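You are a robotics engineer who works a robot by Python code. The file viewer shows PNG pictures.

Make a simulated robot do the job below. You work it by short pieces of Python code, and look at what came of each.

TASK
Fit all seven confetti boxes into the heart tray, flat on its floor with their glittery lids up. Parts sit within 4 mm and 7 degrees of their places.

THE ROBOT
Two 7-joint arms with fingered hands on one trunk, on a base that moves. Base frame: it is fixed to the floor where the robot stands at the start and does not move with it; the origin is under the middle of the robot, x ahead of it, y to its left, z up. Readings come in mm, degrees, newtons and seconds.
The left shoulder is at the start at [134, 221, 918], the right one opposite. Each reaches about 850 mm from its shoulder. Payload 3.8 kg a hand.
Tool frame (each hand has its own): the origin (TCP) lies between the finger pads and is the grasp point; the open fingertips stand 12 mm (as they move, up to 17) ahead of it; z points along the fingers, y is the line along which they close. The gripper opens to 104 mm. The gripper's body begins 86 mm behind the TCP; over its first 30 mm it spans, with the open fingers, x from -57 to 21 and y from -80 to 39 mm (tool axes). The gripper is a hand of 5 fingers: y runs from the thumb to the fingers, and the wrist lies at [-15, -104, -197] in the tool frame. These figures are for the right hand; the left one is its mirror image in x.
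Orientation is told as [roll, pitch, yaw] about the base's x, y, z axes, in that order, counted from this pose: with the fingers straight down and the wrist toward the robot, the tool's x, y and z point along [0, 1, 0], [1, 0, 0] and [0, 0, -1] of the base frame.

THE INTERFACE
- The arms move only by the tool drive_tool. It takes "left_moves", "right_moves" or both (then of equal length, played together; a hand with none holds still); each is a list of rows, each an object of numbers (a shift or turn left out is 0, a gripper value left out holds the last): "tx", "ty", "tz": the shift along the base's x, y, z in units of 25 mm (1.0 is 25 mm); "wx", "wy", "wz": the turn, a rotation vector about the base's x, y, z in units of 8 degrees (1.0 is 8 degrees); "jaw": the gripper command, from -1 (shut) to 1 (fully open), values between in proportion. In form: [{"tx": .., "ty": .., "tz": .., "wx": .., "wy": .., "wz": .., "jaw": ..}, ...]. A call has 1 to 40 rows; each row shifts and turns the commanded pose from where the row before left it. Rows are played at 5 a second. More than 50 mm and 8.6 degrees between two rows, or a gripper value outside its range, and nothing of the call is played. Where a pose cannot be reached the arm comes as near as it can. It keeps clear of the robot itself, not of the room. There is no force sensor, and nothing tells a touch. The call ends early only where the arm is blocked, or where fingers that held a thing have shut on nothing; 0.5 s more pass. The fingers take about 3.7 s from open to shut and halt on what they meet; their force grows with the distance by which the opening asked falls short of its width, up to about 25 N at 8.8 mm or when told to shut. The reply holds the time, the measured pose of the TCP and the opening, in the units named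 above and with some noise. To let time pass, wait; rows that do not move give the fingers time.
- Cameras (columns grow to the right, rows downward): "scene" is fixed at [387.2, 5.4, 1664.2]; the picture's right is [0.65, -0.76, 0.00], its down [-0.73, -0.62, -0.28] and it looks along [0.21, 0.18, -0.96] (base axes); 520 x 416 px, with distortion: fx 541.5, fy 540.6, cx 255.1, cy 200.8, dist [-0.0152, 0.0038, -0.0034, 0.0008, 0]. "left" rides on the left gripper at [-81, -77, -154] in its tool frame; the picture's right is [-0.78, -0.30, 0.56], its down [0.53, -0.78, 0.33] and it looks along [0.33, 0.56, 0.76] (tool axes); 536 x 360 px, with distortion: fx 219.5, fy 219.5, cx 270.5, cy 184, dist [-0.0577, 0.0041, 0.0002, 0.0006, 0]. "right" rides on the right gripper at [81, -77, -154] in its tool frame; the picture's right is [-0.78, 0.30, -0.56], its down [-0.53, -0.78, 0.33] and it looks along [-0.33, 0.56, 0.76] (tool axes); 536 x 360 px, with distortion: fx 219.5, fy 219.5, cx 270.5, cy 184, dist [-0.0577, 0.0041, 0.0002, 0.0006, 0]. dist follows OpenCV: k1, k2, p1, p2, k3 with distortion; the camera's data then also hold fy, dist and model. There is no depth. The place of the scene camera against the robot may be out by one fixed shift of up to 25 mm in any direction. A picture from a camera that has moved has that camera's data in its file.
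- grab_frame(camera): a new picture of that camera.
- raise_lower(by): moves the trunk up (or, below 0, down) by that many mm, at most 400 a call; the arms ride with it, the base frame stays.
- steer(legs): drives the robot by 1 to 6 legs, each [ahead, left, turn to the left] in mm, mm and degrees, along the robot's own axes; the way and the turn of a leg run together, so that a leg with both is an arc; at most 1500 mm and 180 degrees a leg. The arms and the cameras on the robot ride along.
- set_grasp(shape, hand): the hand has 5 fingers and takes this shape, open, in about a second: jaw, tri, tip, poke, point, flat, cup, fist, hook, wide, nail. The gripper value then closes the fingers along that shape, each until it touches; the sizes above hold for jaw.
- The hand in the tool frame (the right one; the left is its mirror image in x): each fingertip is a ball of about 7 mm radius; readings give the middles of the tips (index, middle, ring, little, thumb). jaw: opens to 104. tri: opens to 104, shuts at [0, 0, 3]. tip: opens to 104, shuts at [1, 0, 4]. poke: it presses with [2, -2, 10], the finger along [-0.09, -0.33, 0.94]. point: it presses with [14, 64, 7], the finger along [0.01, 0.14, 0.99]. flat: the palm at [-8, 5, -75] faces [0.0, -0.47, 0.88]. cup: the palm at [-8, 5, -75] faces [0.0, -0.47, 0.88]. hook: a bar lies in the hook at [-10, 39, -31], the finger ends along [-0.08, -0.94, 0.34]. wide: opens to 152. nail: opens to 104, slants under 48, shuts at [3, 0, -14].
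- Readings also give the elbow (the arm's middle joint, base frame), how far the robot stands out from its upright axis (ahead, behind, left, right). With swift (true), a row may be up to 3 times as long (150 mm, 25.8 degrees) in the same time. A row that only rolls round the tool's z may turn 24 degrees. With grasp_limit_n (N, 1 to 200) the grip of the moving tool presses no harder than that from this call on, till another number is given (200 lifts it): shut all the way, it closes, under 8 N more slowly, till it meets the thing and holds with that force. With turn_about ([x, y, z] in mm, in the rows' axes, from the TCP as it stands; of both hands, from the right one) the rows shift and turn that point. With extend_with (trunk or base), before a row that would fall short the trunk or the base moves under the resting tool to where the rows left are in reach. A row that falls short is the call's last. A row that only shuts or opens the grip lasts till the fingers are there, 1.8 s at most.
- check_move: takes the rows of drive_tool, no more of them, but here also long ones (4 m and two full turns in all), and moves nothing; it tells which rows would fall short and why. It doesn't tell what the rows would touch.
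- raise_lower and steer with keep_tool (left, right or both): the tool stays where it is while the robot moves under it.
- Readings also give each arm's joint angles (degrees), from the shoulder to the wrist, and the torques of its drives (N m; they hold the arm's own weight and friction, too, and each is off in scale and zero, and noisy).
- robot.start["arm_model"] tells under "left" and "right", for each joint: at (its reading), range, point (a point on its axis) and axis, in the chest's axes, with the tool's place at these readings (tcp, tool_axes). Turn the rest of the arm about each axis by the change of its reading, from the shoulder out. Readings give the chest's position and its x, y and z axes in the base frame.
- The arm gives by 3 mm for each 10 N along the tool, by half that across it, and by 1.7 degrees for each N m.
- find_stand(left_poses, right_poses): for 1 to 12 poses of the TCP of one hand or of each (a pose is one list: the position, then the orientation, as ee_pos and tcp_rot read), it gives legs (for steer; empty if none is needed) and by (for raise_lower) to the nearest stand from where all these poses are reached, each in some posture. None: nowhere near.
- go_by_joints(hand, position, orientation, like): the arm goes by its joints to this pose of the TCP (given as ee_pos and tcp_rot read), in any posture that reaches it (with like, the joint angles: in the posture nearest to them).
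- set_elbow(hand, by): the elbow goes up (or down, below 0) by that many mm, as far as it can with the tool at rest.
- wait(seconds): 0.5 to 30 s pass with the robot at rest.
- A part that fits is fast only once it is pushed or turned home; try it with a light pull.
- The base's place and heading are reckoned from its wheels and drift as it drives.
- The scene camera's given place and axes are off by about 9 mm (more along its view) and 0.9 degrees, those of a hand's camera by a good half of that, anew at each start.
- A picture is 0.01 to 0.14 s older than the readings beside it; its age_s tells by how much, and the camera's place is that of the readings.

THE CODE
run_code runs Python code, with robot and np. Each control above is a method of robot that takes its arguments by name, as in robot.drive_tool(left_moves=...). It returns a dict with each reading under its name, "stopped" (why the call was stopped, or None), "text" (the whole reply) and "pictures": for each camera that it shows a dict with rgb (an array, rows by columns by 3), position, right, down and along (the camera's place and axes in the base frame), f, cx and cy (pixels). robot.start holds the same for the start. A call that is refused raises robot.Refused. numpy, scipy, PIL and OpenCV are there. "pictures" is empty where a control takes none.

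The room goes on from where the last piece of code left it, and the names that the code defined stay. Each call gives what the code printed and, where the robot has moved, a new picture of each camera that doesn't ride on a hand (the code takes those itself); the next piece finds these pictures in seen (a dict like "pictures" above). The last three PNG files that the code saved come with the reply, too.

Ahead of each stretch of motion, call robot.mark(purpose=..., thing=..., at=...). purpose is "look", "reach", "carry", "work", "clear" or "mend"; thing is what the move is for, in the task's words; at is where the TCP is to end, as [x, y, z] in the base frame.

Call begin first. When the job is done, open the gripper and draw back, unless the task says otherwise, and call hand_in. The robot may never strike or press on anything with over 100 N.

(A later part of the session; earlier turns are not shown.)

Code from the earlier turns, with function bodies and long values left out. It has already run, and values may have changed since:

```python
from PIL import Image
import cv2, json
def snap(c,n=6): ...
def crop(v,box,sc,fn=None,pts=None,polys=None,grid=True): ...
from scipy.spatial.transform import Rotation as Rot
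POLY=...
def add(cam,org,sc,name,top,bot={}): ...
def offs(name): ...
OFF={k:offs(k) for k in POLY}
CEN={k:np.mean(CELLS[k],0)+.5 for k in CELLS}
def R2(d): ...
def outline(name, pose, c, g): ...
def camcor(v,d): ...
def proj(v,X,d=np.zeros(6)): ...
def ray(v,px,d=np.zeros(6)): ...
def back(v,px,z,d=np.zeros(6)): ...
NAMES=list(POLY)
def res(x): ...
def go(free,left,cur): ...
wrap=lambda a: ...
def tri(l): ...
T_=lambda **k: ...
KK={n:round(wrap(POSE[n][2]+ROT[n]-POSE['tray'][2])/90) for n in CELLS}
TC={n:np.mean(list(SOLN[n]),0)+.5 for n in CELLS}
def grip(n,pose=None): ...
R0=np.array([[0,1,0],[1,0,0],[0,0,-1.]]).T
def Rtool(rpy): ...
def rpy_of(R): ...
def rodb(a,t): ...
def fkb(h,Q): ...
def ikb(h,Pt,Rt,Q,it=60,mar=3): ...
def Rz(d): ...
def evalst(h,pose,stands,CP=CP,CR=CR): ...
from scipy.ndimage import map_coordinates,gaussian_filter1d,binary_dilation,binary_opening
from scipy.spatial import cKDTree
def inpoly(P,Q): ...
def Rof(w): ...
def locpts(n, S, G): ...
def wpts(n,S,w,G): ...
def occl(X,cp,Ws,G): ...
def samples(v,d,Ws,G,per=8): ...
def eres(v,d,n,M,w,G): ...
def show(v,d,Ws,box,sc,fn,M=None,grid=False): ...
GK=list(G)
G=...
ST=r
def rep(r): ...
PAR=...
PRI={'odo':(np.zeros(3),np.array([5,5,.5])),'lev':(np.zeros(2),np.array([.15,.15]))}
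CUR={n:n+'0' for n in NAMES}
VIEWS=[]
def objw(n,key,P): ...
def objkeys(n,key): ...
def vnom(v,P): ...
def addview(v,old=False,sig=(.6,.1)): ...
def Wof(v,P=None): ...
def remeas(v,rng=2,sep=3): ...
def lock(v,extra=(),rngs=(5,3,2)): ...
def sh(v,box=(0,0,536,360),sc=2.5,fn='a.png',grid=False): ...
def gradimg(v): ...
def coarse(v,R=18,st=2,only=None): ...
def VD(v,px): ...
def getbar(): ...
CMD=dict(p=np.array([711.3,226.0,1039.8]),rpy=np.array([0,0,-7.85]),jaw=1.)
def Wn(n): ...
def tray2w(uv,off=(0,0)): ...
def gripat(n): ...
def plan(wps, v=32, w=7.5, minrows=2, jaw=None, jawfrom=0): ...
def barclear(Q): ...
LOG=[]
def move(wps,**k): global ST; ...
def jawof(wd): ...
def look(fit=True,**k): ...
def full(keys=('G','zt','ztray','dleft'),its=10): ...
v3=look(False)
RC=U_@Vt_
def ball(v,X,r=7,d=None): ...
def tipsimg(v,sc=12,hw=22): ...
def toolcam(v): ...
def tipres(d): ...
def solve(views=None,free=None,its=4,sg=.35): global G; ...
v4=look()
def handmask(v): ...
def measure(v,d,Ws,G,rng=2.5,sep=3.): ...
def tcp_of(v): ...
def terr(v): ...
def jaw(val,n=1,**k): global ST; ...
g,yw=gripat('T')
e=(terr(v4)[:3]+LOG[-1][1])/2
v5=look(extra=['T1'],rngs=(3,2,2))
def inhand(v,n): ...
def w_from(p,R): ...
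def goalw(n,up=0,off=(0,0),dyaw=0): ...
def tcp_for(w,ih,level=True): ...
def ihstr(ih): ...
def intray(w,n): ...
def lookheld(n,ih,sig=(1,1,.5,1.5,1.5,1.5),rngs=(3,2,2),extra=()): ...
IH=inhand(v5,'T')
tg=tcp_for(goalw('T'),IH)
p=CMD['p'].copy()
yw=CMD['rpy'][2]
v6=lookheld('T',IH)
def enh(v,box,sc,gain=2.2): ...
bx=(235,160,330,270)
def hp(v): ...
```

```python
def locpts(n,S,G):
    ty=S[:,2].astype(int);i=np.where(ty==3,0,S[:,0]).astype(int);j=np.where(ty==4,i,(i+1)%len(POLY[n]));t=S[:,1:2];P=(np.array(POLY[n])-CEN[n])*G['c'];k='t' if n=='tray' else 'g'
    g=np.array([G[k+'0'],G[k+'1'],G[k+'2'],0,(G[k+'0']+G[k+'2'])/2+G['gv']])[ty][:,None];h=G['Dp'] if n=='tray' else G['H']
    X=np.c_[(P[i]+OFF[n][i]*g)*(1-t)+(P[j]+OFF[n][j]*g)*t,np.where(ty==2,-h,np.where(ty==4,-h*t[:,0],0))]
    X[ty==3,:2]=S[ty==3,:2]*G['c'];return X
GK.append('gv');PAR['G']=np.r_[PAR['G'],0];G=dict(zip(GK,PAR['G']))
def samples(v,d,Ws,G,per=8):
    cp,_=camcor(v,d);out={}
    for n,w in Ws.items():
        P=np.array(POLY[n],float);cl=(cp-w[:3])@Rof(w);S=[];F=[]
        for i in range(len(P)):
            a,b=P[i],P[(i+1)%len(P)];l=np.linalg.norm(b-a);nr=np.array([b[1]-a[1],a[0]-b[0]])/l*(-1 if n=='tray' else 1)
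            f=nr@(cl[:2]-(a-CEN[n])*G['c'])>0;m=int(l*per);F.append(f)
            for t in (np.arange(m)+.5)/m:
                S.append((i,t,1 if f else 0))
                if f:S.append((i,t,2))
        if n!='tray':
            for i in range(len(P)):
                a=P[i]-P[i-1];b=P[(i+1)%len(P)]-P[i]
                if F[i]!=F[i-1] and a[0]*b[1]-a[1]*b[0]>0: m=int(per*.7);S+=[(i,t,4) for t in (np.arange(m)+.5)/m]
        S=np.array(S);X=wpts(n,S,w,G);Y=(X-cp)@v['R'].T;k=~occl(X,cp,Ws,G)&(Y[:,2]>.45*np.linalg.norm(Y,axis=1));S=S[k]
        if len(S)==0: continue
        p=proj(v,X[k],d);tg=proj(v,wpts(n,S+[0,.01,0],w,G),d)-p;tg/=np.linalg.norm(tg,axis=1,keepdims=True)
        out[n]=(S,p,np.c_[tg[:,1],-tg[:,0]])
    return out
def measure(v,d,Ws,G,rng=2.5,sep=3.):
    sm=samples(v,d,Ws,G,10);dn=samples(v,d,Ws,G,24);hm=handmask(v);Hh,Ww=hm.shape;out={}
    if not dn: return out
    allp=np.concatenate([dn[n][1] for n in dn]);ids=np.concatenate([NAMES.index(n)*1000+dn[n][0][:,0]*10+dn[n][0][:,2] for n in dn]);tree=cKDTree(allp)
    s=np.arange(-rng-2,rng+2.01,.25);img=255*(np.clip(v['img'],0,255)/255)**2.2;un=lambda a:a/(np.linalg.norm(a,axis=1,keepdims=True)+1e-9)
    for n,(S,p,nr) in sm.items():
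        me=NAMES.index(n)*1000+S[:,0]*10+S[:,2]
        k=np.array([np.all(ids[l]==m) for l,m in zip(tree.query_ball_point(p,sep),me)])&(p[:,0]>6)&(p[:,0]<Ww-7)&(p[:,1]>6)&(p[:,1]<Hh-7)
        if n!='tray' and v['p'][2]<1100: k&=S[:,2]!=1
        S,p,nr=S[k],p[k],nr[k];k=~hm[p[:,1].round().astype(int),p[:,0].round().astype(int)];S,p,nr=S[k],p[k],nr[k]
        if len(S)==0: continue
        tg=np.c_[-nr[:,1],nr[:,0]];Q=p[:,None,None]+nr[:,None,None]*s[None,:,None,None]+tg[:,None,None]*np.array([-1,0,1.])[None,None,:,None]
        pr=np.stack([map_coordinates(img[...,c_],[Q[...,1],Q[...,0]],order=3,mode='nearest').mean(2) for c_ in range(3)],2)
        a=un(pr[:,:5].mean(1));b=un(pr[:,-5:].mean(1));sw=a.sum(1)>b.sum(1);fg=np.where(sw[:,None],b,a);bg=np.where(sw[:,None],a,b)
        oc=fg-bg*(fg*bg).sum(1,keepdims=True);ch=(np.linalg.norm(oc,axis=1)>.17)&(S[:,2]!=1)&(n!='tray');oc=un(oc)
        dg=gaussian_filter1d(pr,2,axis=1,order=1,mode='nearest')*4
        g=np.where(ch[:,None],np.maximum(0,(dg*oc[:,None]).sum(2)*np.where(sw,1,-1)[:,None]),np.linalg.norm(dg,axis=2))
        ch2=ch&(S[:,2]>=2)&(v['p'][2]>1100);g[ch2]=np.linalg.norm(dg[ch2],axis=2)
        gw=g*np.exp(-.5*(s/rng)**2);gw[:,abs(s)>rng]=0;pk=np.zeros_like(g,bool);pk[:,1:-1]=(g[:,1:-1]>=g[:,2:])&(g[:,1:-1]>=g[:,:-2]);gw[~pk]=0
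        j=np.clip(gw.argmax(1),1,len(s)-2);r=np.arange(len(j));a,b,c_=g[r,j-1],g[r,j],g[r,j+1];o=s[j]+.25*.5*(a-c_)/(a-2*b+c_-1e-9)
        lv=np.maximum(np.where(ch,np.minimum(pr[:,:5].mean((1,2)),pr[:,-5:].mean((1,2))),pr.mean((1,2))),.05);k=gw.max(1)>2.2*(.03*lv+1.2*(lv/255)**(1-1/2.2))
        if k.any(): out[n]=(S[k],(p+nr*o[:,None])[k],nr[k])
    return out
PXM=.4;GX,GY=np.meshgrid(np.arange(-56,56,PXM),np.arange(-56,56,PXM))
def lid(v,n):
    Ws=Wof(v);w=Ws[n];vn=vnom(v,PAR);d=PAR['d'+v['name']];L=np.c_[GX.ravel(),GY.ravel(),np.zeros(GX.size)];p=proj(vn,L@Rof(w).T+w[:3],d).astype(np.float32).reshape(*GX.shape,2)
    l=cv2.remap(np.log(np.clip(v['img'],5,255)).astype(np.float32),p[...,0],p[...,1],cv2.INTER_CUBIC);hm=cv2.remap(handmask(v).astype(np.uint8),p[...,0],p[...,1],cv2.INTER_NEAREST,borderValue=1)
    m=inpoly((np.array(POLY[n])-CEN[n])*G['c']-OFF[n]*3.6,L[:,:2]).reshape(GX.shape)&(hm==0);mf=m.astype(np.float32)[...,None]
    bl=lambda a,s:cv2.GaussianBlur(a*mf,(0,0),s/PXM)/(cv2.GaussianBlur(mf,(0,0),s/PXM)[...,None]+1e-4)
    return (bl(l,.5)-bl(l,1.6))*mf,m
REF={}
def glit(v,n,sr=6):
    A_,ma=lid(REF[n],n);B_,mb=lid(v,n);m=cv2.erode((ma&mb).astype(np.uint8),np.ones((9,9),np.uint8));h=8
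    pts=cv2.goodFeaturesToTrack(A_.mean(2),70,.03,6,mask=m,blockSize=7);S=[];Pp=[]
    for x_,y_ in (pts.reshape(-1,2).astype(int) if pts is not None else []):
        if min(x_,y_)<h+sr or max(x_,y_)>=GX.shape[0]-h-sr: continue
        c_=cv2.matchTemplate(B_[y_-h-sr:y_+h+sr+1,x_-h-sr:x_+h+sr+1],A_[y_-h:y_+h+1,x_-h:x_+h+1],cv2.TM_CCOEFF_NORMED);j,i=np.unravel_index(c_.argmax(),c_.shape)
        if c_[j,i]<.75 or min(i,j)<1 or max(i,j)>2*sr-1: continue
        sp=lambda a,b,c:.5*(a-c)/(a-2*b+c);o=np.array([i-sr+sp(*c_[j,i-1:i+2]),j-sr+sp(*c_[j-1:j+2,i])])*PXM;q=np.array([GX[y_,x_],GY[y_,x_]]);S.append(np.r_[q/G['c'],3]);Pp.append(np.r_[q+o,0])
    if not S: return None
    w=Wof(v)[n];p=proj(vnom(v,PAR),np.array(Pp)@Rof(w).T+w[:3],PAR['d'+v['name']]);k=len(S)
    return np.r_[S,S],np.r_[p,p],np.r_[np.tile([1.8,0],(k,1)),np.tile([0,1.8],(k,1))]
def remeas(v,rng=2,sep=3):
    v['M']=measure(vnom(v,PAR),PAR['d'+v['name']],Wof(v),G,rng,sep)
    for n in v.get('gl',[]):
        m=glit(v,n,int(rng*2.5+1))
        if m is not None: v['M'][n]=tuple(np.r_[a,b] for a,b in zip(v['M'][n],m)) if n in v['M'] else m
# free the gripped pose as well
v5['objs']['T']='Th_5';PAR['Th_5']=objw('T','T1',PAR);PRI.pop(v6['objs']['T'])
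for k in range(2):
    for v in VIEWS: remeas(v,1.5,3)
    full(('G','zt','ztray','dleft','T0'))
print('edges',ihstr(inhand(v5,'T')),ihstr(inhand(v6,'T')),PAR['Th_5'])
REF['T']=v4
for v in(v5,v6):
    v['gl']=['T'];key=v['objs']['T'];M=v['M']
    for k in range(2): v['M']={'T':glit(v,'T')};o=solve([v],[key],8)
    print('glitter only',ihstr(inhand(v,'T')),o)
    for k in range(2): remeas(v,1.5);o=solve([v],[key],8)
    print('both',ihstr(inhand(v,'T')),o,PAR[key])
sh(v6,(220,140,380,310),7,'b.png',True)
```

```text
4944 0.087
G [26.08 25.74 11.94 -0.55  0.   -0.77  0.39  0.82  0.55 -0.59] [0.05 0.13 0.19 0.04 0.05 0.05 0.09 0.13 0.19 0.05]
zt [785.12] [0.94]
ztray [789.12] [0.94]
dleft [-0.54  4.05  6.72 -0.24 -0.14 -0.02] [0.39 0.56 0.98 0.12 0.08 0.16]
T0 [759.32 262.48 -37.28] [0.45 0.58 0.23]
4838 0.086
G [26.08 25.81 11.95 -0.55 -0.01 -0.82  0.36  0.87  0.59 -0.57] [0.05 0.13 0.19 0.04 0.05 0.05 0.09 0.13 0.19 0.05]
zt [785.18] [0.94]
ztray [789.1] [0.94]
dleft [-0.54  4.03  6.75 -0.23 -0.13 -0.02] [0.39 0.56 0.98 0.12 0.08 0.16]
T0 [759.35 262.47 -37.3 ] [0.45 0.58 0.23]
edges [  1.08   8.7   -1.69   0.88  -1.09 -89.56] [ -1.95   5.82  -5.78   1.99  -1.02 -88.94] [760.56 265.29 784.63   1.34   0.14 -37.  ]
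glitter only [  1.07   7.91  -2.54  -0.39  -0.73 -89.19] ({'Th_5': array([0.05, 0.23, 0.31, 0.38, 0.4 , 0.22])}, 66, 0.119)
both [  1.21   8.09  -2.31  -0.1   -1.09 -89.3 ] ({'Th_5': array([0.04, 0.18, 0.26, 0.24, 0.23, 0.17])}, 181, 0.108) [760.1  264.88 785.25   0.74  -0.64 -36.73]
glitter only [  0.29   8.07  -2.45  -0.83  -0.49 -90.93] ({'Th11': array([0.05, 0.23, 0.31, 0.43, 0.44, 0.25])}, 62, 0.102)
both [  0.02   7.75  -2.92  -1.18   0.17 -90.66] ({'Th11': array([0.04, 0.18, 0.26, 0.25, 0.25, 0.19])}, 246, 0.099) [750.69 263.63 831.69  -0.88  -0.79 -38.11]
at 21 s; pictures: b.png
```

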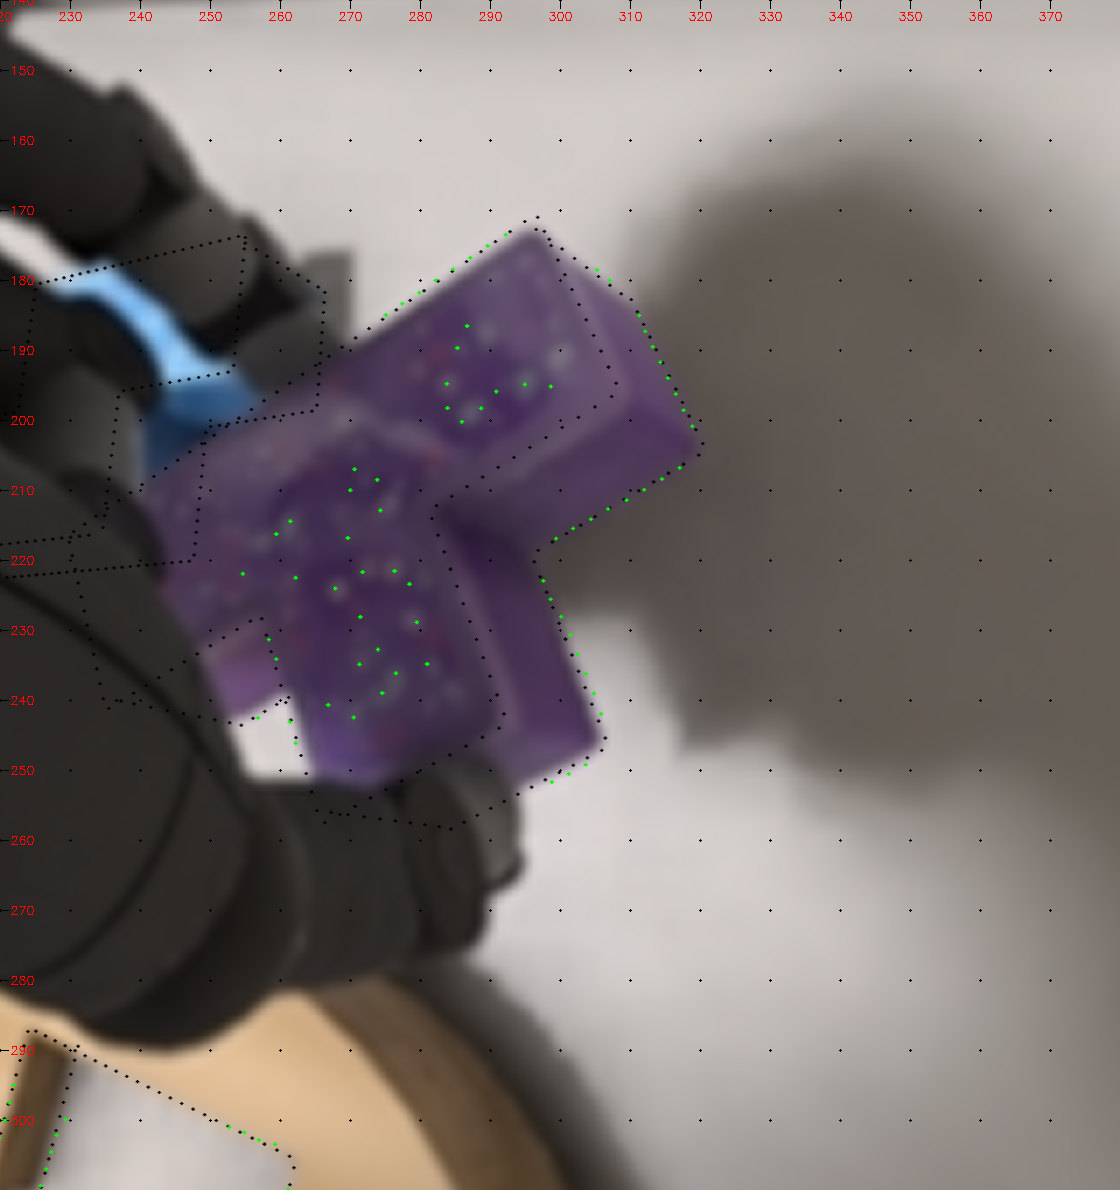

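```python
def prof(v,a,b):
    a=np.array(a,float);b=np.array(b,float);t=(b-a)/np.linalg.norm(b-a);n=np.array([t[1],-t[0]]);s=np.arange(-5,5.01,.5)
    Q=(a+np.linspace(0,1,20)[:,None]*(b-a))[None]+s[:,None,None]*n
    return s,np.stack([map_coordinates(v['img'][...,c_],[Q[...,1],Q[...,0]],order=3).mean(1) for c_ in range(3)],1)
for v,a,b in((v6,(276,185.5),(292,174.5)),(v6,(301.8,233),(304.5,243)),(v6,(60,224),(90,198))):
    s,pr=prof(v,a,b);print(pr.T.round())
    for gm in(1,1.4,1.8,2.2,3):
        l=(pr/255)**gm;al=(l-l[1])/(l[-2]-l[1]);c_=-(al[1:-1].sum(0)*.5-.25-4.5);d=np.diff(al[1:-1,1]);sm=(s[1:-2]+.25);mu=(d*sm).sum();sg_=np.sqrt((d*(sm-mu)**2).sum())
        bg=l[-2]/np.linalg.norm(l[-2]);oc=l[1]-bg*(l[1]@bg);z=1-l@oc/(l[1]@oc)
        print(gm,c_,'sig',round(sg_,2),'skew',round((d*(sm-mu)**3).sum()/sg_**3,2),'chroma',round(-(z[1:-1].sum()*.5-.25-4.5),2))
```

```text
[[ 85.  86.  87.  88.  88.  86.  85.  89. 103. 130. 161. 188. 205. 212. 212. 211. 210. 210. 210. 210. 209.]
 [ 65.  67.  68.  70.  70.  69.  69.  74.  90. 118. 151. 180. 198. 205. 206. 205. 204. 204. 203. 203. 203.]
 [ 98.  99. 100. 100.  99.  97.  94.  96. 108. 131. 160. 184. 199. 204. 204. 202. 201. 201. 200. 200. 200.]]
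1 [-0.25 -0.33 -0.17] sig 0.82 skew -2.67 chroma -0.82
1.4 [-0.19 -0.24 -0.14] sig 0.76 skew -3.14 chroma -0.61
1.8 [-0.13 -0.15 -0.11] sig 0.71 skew -3.81 chroma -0.34
2.2 [-0.07 -0.07 -0.08] sig 0.64 skew -4.8 chroma -0.01
3 [ 0.04  0.07 -0.02] sig 0.51 skew -8.95 chroma 0.98
[[ 75.  75.  75.  75.  75.  74.  73.  75.  85. 105. 130. 155. 174. 185. 188. 189. 187. 186. 184. 182. 181.]
 [ 52.  52.  52.  52.  52.  52.  52.  57.  69.  90. 118. 146. 166. 178. 182. 183. 182. 180. 178. 177. 175.]
 [ 87.  87.  87.  87.  87.  85.  83.  84.  92. 109. 132. 155. 172. 181. 183. 183. 181. 179. 178. 176. 174.]]
1 [-0.11 -0.17 -0.11] sig 0.29 skew -90.48 chroma -0.34
code24:9: RuntimeWarning: invalid value encountered in sqrt
  l=(pr/255)**gm;al=(l-l[1])/(l[-2]-l[1]);c_=-(al[1:-1].sum(0)*.5-.25-4.5);d=np.diff(al[1:-1,1]);sm=(s[1:-2]+.25);mu=(d*sm).sum();sg_=np.sqrt((d*(sm-mu)**2).sum())
1.4 [-0.07 -0.09 -0.09] sig nan skew nan chroma -0.11
1.8 [-0.02 -0.02 -0.08] sig nan skew nan chroma 0.2
2.2 [ 0.01  0.04 -0.06] sig nan skew nan chroma 0.59
3 [ 0.08  0.14 -0.03] sig nan skew nan chroma 1.78
[[ 40.  47.  56.  65.  74.  81.  86.  90.  93.  96.  99. 102. 104. 108. 116. 129. 149. 170. 189. 200. 206.]
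 [ 45.  50.  57.  65.  72.  78.  83.  87.  90.  93.  96.  98. 100. 104. 111. 125. 144. 166. 184. 196. 201.]
 [ 43.  48.  56.  64.  72.  78.  83.  87.  90.  93.  96.  98. 100. 103. 111. 125. 144. 165. 184. 195. 200.]]
1 [0.98 1.16 1.1 ] sig 2.8 skew -0.75 chroma -6.58
1.4 [1.41 1.55 1.5 ] sig 2.65 skew -1.0 chroma -7.53
1.8 [1.78 1.9  1.86] sig 2.47 skew -1.27 chroma -8.88
2.2 [2.11 2.21 2.18] sig 2.28 skew -1.54 chroma -10.79
3 [2.63 2.7  2.68] sig 1.89 skew -2.09 chroma -17.44
at 21 s; pictures: none, as the robot has not moved
```

```python
def measure(v,d,Ws,G,rng=2.5,sep=3.):
    sm=samples(v,d,Ws,G,10);dn=samples(v,d,Ws,G,24);hm=handmask(v);Hh,Ww=hm.shape;out={};gm=1.9
    if not dn: return out
    allp=np.concatenate([dn[n][1] for n in dn]);ids=np.concatenate([NAMES.index(n)*1000+dn[n][0][:,0]*10+dn[n][0][:,2] for n in dn]);tree=cKDTree(allp)
    s=np.arange(-rng-2,rng+2.01,.25);img=255*(np.clip(v['img'],0,255)/255)**gm;un=lambda a:a/(np.linalg.norm(a,axis=1,keepdims=True)+1e-9)
    for n,(S,p,nr) in sm.items():
        me=NAMES.index(n)*1000+S[:,0]*10+S[:,2]
        k=np.array([np.all(ids[l]==m) for l,m in zip(tree.query_ball_point(p,sep),me)])&(p[:,0]>6)&(p[:,0]<Ww-7)&(p[:,1]>6)&(p[:,1]<Hh-7)
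        if n!='tray' and v['p'][2]<1100: k&=S[:,2]!=1
        S,p,nr=S[k],p[k],nr[k];k=~hm[p[:,1].round().astype(int),p[:,0].round().astype(int)];S,p,nr=S[k],p[k],nr[k]
        if len(S)==0: continue
        tg=np.c_[-nr[:,1],nr[:,0]];Q=p[:,None,None]+nr[:,None,None]*s[None,:,None,None]+tg[:,None,None]*np.array([-1,0,1.])[None,None,:,None]
        pr=np.stack([map_coordinates(img[...,c_],[Q[...,1],Q[...,0]],order=3,mode='nearest').mean(2) for c_ in range(3)],2)
        la,lb=pr[:,:5].mean((1,2)),pr[:,-5:].mean((1,2));a=un(pr[:,:5].mean(1));b=un(pr[:,-5:].mean(1));sw=a.sum(1)>b.sum(1);fg=np.where(sw[:,None],b,a);bg=np.where(sw[:,None],a,b)
        oc=fg-bg*(fg*bg).sum(1,keepdims=True);ch=(np.linalg.norm(oc,axis=1)>.15)&(S[:,2]!=1)&(n!='tray')&(np.where(sw,la/(lb+1e-6),lb/(la+1e-6))<1.9);oc=un(oc)
        dg=gaussian_filter1d(pr,2,axis=1,order=1,mode='nearest')*4
        g=np.where(ch[:,None],np.maximum(0,(dg*oc[:,None]).sum(2)*np.where(sw,1,-1)[:,None]),np.linalg.norm(dg,axis=2))
        gw=g*np.exp(-.5*(s/rng)**2);gw[:,abs(s)>rng]=0;pk=np.zeros_like(g,bool);pk[:,1:-1]=(g[:,1:-1]>=g[:,2:])&(g[:,1:-1]>=g[:,:-2]);gw[~pk]=0
        j=np.clip(gw.argmax(1),1,len(s)-2);r=np.arange(len(j));a,b,c_=g[r,j-1],g[r,j],g[r,j+1];o=s[j]+.25*.5*(a-c_)/(a-2*b+c_-1e-9)
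        lv=np.maximum(np.where(ch,.7*np.minimum(la,lb),pr.mean((1,2))),.05);k=gw.max(1)>gm*(.03*lv+1.0*(lv/255)**(1-1/gm))
        wt=.5 if n in v.get('gl',[]) else 1
        if k.any(): out[n]=(S[k],(p+nr*o[:,None])[k],nr[k]*wt)
    return out
def lookheld(n,ih,sig=(1,1,.6,1.5,1.5,1.5),extra=(),gl=()):
    key=n+'h%d'%len(VIEWS);CUR[n]=key;v=snap('left',16);v['st']=ST;v['cmd']=np.r_[CMD['p'],CMD['rpy']];addview(v);v['gl']=[n,*gl]
    refit(v,n,ih,sig,extra);return v
def refit(v,n,ih,sig=(1,1,.6,1.5,1.5,1.5),extra=()):
    key=v['objs'][n]
    def seth(ih_):
        p,Rt=tcp_of(v);PAR[key]=w_from(p+Rt@ih_[0],Rt@ih_[1]);PRI[key]=(w_from(p+Rt@ih[0],Rt@ih[1]),np.array(sig,float));PRI[key][0][5]=PAR[key][5]+wrap(PRI[key][0][5]-PAR[key][5])
    seth(ih)
    for sr,cs in((14,3),(7,1),(4,.35)):
        m=glit(v,n,sr)
        if m is not None: v['M']={n:m};v['cs']=cs;solve([v],[key],8)
    ig=inhand(v,n);ng=0 if m is None else len(m[0])//2
    for rg in(3,2,1.5):
        v['cs']=1 if rg>2 else .35;remeas(v,rg);v['M'].pop(n,None);solve([v],[v['key'],*extra],6);seth(ig)
    remeas(v,1.5);sd=solve([v],[v['key'],key,*extra],8)
    print('fit',sd[1:],'inhand was',ihstr(ih),'\n  glitter(%d)'%ng,ihstr(ig),'both',ihstr(inhand(v,n)),'\n  terr',terr(v),'in tray(u,v,h,tu,tv,yaw)',intray(PAR[key],n))
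for v in VIEWS: remeas(v,1.5,3)
full(('G','zt','ztray','dleft','T0'))
refit(v6,'T',inhand(v6,'T'));IH=inhand(v6,'T')
tg=tcp_for(goalw('T',G['Dp']+7,(0,1.5)),IH);print(tg)
r=move([np.r_[(CMD['p'][:2]+tg[:2])/2,842,0,0,(CMD['rpy'][2]+tg[5])/2],tg],v=25)
v7=lookheld('T',IH);full(('G','zt','ztray','dleft','tray0'));refit(v7,'T',inhand(v6,'T'))
sh(v7);sh(v7,(220,140,380,310),7,'b.png',True)
```

```text
4957 0.085
G [26.09 25.35 11.75 -0.49 -0.01 -0.68  0.42  0.67  0.47 -0.74] [0.05 0.13 0.19 0.03 0.04 0.05 0.09 0.12 0.18 0.05]
zt [785.19] [0.94]
ztray [789.48] [0.94]
dleft [-0.43  4.13  6.15 -0.27 -0.11  0.  ] [0.39 0.56 0.98 0.12 0.08 0.16]
T0 [759.37 262.1  -37.38] [0.45 0.58 0.23]
fit (247, 0.07) inhand was [  0.11   7.78  -2.7   -0.94  -0.06 -90.86] 
  glitter(32) [  0.07   7.68  -2.35  -0.74  -0.34 -90.89] both [  0.12   7.74  -2.24  -0.71  -0.4  -90.92] 
  terr [ 0.87 -0.61  0.34  0.02  0.06  0.17] in tray(u,v,h,tu,tv,yaw) [ 76.77 204.7   27.96   0.69  -0.34  36.68]
[527.14 283.39 819.59   0.     0.    15.87]
11 rows; stopped stopped in row 8 (left hand): the held thing left the tool; the commanded pose is now the measured one cmd [527.14 283.39 819.59   0.     0.    15.87] err [53.16 -6.89 15.71] [0.   0.1  8.73] w 19.8 q [46.2, 90.4, -89.4, 122.0, 14.6, -51.9, 103.9] tq [5.37, 11.02, 5.75, 0.96, -0.36, -0.14, 0.01] tips [0.6, 17.1, 3.8] [0.4, -16.4, 2.9] chest [166.5, -79.8, 1265.4]
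fit (378, 0.087) inhand was [  0.12   7.74  -2.24  -0.71  -0.4  -90.92] 
  glitter(0) [  0.12   7.74  -2.24  -0.71  -0.4  -90.92] both [ -0.31   7.58  -2.13  -1.24  -0.24 -90.84] 
  terr [53.98 -6.5  15.71  0.    0.09  8.89] in tray(u,v,h,tu,tv,yaw) [19.68 51.74 34.34  0.36 -1.19  8.98]
5336 0.085
G [26.1  25.37 11.8  -0.48 -0.01 -0.68  0.5   0.54  0.41 -0.73] [0.04 0.1  0.17 0.03 0.04 0.05 0.08 0.1  0.16 0.04]
zt [785.35] [0.55]
ztray [789.85] [0.55]
dleft [-0.57  3.92  5.91 -0.24 -0.1   0.03] [0.33 0.47 0.69 0.09 0.07 0.12]
tray0 [589.72 300.08 -75.01] [0.43 0.5  0.15]
fit (379, 0.08) inhand was [  0.15   7.81  -2.41  -0.73  -0.39 -90.9 ] 
  glitter(0) [  0.15   7.81  -2.41  -0.73  -0.39 -90.9 ] both [ -0.34   7.61  -2.29  -1.27  -0.25 -90.72] 
  terr [53.6  -6.62 15.74  0.01  0.08  8.92] in tray(u,v,h,tu,tv,yaw) [19.76 51.75 34.19  0.38 -1.22  9.08]
at 23 s; pictures: scene, a.png, b.png
```

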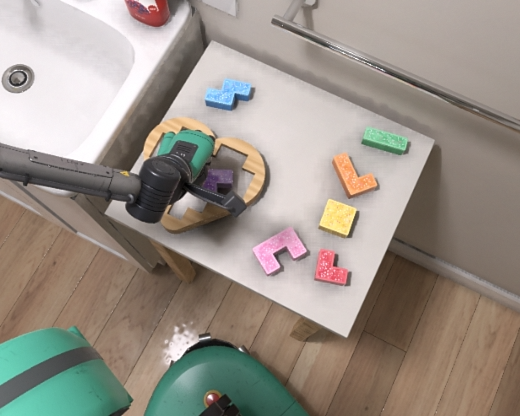

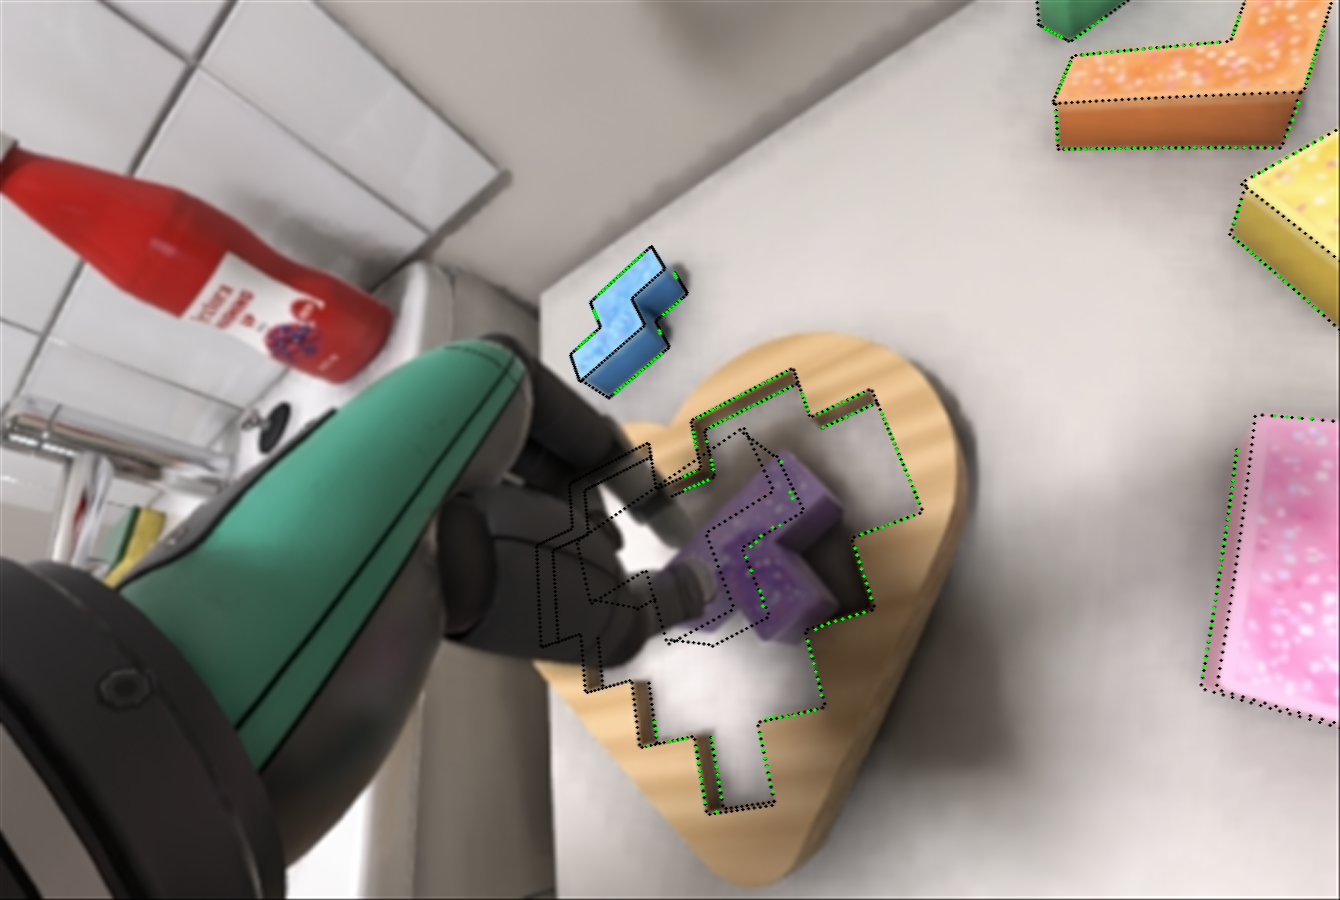

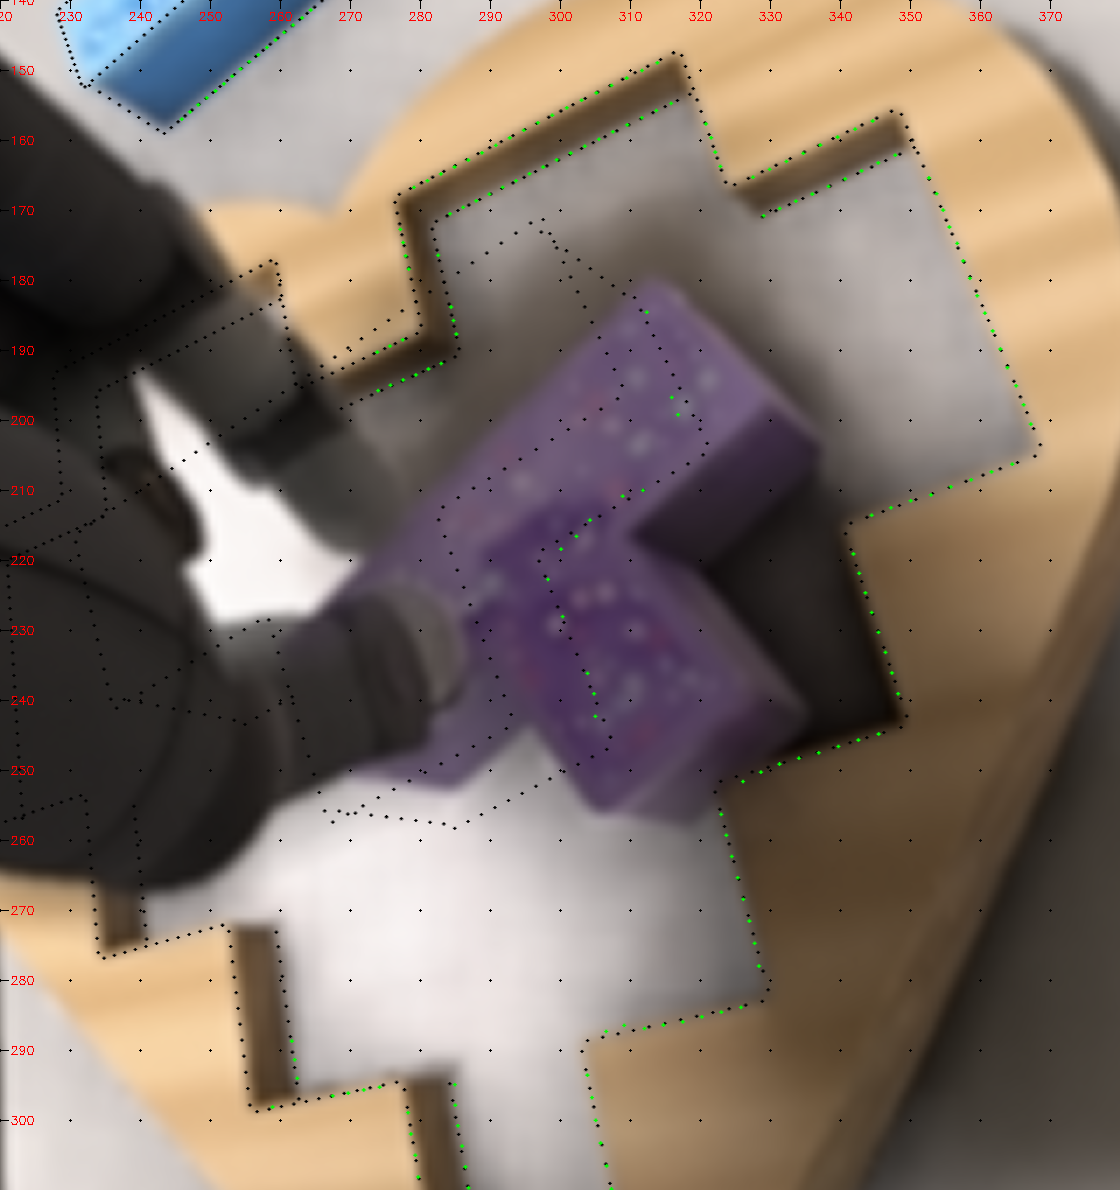

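```python
PRI.pop(v7['objs']['T'],None);v7['gl']=[]
CUR['T']='Tp1';v7['objs']['T']='Tp1'
zt_=PAR['ztray'][0]-G['Dp']+G['H']
def init_from(v,n,corn,z):
    Wp=back(vnom(v,PAR),list(corn.values()),z,PAR['d'+v['name']])[:,:2];L=(np.array(list(corn))-CEN[n])*G['c'];a=(L-L.mean(0))@[1,1j];b=(Wp-Wp.mean(0))@[1,1j];an=np.degrees(np.angle((b*a.conj()).sum()))
    return np.r_[Wp.mean(0)-R2(an)@L.mean(0),an]
PAR['Tp1']=init_from(v7,'T',{(3,2):(313,179),(3,1):(330,197.5),(2,1):(310,216),(1,0):(305,256.5)},zt_)
print(lock(v7,extra=['Tp1'],rngs=(3,2,2)),PAR['Tp1'],intray(Wn('T'),'T'))
v7['gl']=['T'];remeas(v7,2);solve([v7],[v7['key'],'Tp1'],8);print(PAR['Tp1'],(v7['M']['T'][0][:,2]==3).sum()//2)
p,Rt=tcp_of(v7);CMD['p']=(p+np.array(ST['left_ee_pos']))/2;CMD['rpy']=rpy_of(Rt);v7['cmd']=np.r_[CMD['p'],CMD['rpy']];print(CMD,gripat('T'))
sh(v7,(220,140,380,310),7,'b.png',True)
bx=(235,165,320,285)
Image.fromarray(np.hstack([crop(dict(img=v['img']*2),bx,8,polys=[(ball(v,np.array(v['st']['left_fingertips'][i])),(255,0,0)) for i in(0,4)]) for v in(v5,v7)])).save('a.png')
print(ST['text'])
```

```text
((415, 0.083), array([ 0.83,  0.15, -0.22,  0.02, -0.04, -0.08])) [588.31 271.2  -51.48] [27.53 49.9   0.    0.    0.   23.53]
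[588.47 271.27 -51.66] 37
{'p': array([580.52, 276.64, 835.31]), 'rpy': array([ 0.  ,  0.08, 24.79]), 'jaw': 1.0} (array([583.35, 267.22, 803.42]), np.float64(38.340343374120835))
time_s: 22.6
left_ee_pos: [580.3, 276.5, 835.3]
left_tcp_rot: [0.0, 0.1, 24.6]
left_gripper_width: 19.8
left_shape: tip
left_fingertips: [[0.6, 17.1, 3.8], [9.2, -3.3, -47.9], [24.8, -7.1, -55.8], [35.9, -7.8, -61.8], [0.4, -16.4, 2.9]]
left_joint angles: [46.2, 90.4, -89.4, 122.0, 14.6, -51.9, 103.9]
left_joint torques: [5.37, 11.02, 5.75, 0.96, -0.36, -0.14, 0.01]
left_elbow: [293.6, 419.8, 1246.1]
right_ee_pos: [635.4, -182.5, 1324.4]
right_tcp_rot: [-0.1, 0.0, -7.9]
right_gripper_width: 103.7
right_shape: jaw
right_fingertips: [[6.2, 57.4, 2.5], [-11.0, 59.6, 3.9], [-28.0, 58.8, 0.3], [-41.7, 57.2, -18.7], [-0.2, -58.6, 2.3]]
right_joint angles: [115.9, 28.4, -73.3, 96.9, -100.6, 101.6, -114.3]
right_joint torques: [11.09, -0.1, 7.86, -2.0, -0.74, -0.3, -0.09]
right_elbow: [402.3, -452.1, 1382.4]
left joints allow a turn about the tool's z of: [40.0, -110.0]
trunk travel left (down, up): [-336.0, 121.0]
robot x, y, heading: [185.0, -82.7, -7.9]
stands out: [537.0, 349.0, 579.0, 406.0]
chest position: [166.5, -79.8, 1265.4]
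chest axes: [[0.9898, -0.1369, -0.0401], [0.137, 0.9906, -0.0001], [0.0397, -0.0054, 0.9992]]
stopped in row 8 (left hand): the held thing left the tool; the commanded pose is now the measured one
at 23 s; pictures: b.png, a.png
```

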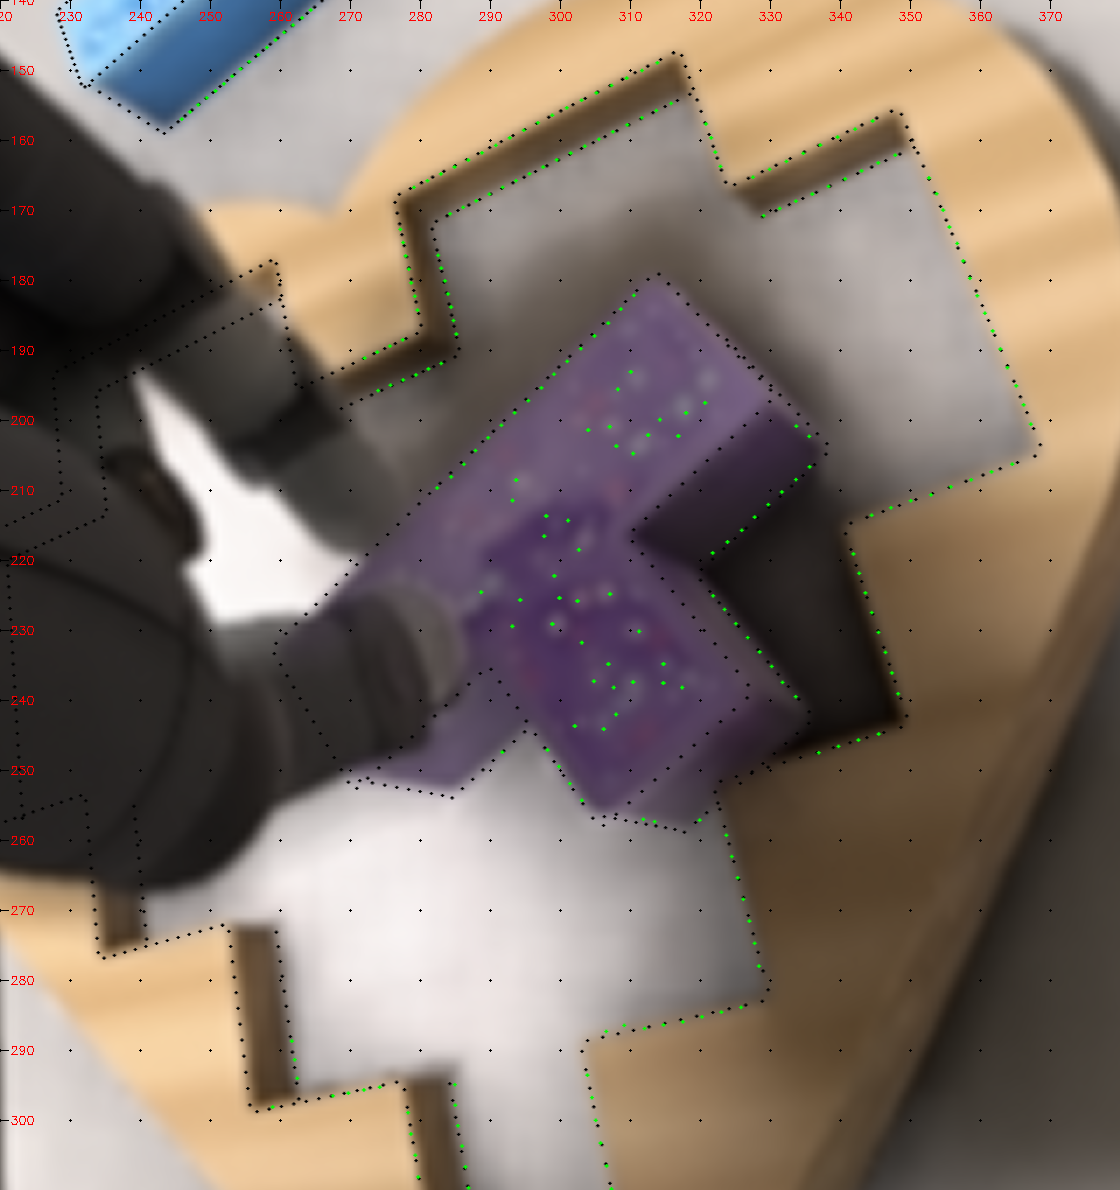

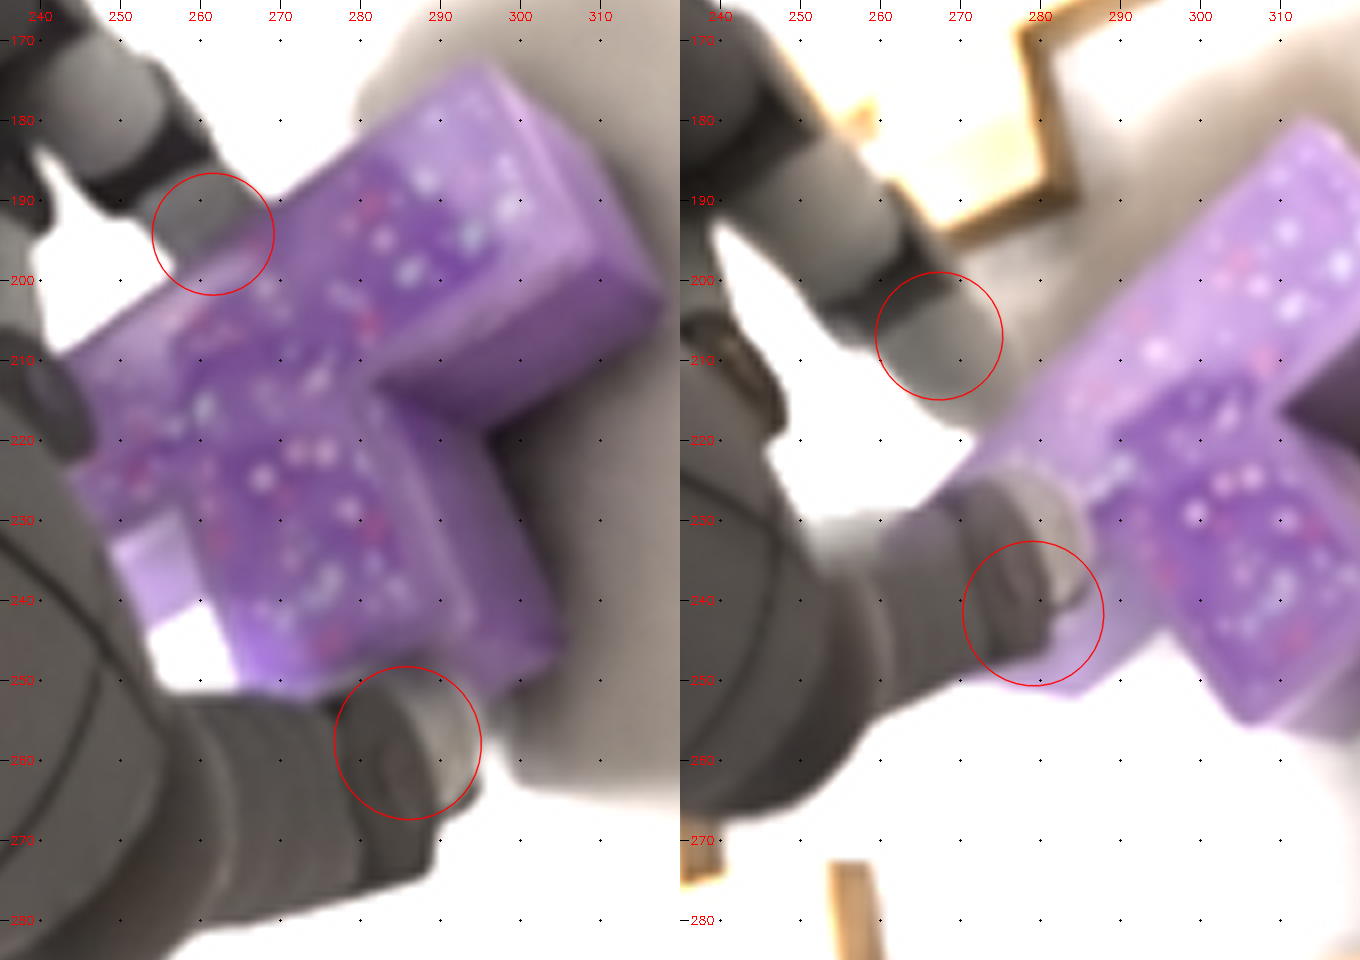

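```python
def move(wps,**k):
    global ST
    rows,Q=plan(wps,**k);r=robot.drive_tool(left_moves=rows);ST=r;CMD['p']=Q[-1,:3].copy();CMD['rpy']=Q[-1,3:].copy()
    e=np.array(r['left_ee_pos'])-CMD['p'];er=wrap(np.array(r['left_tcp_rot'])-CMD['rpy']);LOG.append((Q[-1],e,er,r))
    print(len(rows),'rows t',r['time_s'],'cmd',Q[-1],'err',e,er,'w',r['left_gripper_width'],'q',np.round(r['left_joint angles']),'tq',r['left_joint torques'],'tips',r['left_fingertips'][0],r['left_fingertips'][4])
    if r['stopped']:
        CMD['p']=np.array(r['left_ee_pos']);CMD['rpy']=np.array(r['left_tcp_rot']);raise RuntimeError(r['stopped'])
    return r
g,yw=gripat('T')
robot.mark(purpose='mend',thing='purple T confetti box',at=(g-[0,0,2.5]).tolist())
r=move([np.r_[g+[0,0,17],0,0,yw]],v=10,minrows=9,jaw=jawof(66))
v8=look();print(terr(v8))
```

```text
9 rows t 25.3 cmd [583.35 267.22 820.42   0.     0.    38.34] err [ 1.85 -1.32  1.18] [ 0.2  -0.4  -0.24] w 66.9 q [ 46.  83. -88. 120.  17. -65. 114.] tq [5.82, 9.64, 5.46, 1.24, -0.54, -0.25, 0.05] tips [1.2, 40.3, 3.8] [0.3, -41.0, 3.2]
lock ((351, 0.101), array([-0.69, -0.06,  0.25, -0.05, -0.04,  0.01]))
[ 0.89 -0.89  0.95  0.01 -0.3  -0.29]
at 25 s; pictures: scene
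```

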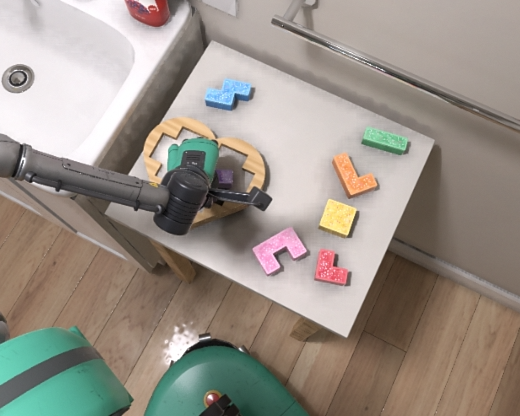

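```python
v8['gl']=['T'];remeas(v8,1.5);solve([v7,v8],[v7['key'],v8['key'],'Tp1'],8)
g,yw=gripat('T');e=terr(v8)
r=move([np.r_[g-e[:3]+[0,0,-2.6],0,0,yw-e[5]]],v=7)
v9=look();print(terr(v9),tcp_of(v9)[0],PAR['ztray'])
r=jaw(-1,1,grasp_limit_n=7)
IH=inhand(v9,'T');v10=lookheld('T',IH,sig=(2,2,1,2,2,2))
sh(v9,(220,140,380,310),7,'a.png',True);sh(v10,(220,140,380,310),7,'b.png',True)
```

```text
5 rows t 26.5 cmd [582.38 268.16 799.9    0.     0.    38.68] err [1.42 1.34 1.3 ] [ 0.1  -0.5  -0.18] w 67.0 q [ 44.  81. -89. 117.  15. -64. 116.] tq [5.74, 10.19, 4.96, 1.05, -0.27, -0.06, -0.05] tips [1.2, 40.3, 3.8] [0.3, -41.0, 3.2]
lock ((308, 0.113), array([-0.74, -0.18,  0.78,  0.04, -0.06,  0.07]))
[ 0.91 -0.03  1.4   0.06 -0.32 -0.18] [583.28 268.14 801.3 ] [789.85]
jaw None 29.4 [583.4, 269.9, 801.4] [0.0, 0.1, 38.5] w 44.7 [-1.2, 29.5, 4.4] [-0.2, -33.0, 2.5]
fit (378, 0.095) inhand was [ -0.69   6.    -2.09  -0.06   0.32 -90.1 ] 
  glitter(36) [ -1.08   5.23  -1.98  -0.16  -0.34 -89.95] both [ -0.96   5.34  -1.78   0.05  -0.48 -89.9 ] 
  terr [ 0.32  0.37  1.65 -0.01  0.07 -0.12] in tray(u,v,h,tu,tv,yaw) [27.3  49.24 -0.1   0.37  0.2  23.66]
at 29 s; pictures: scene, a.png, b.png
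```

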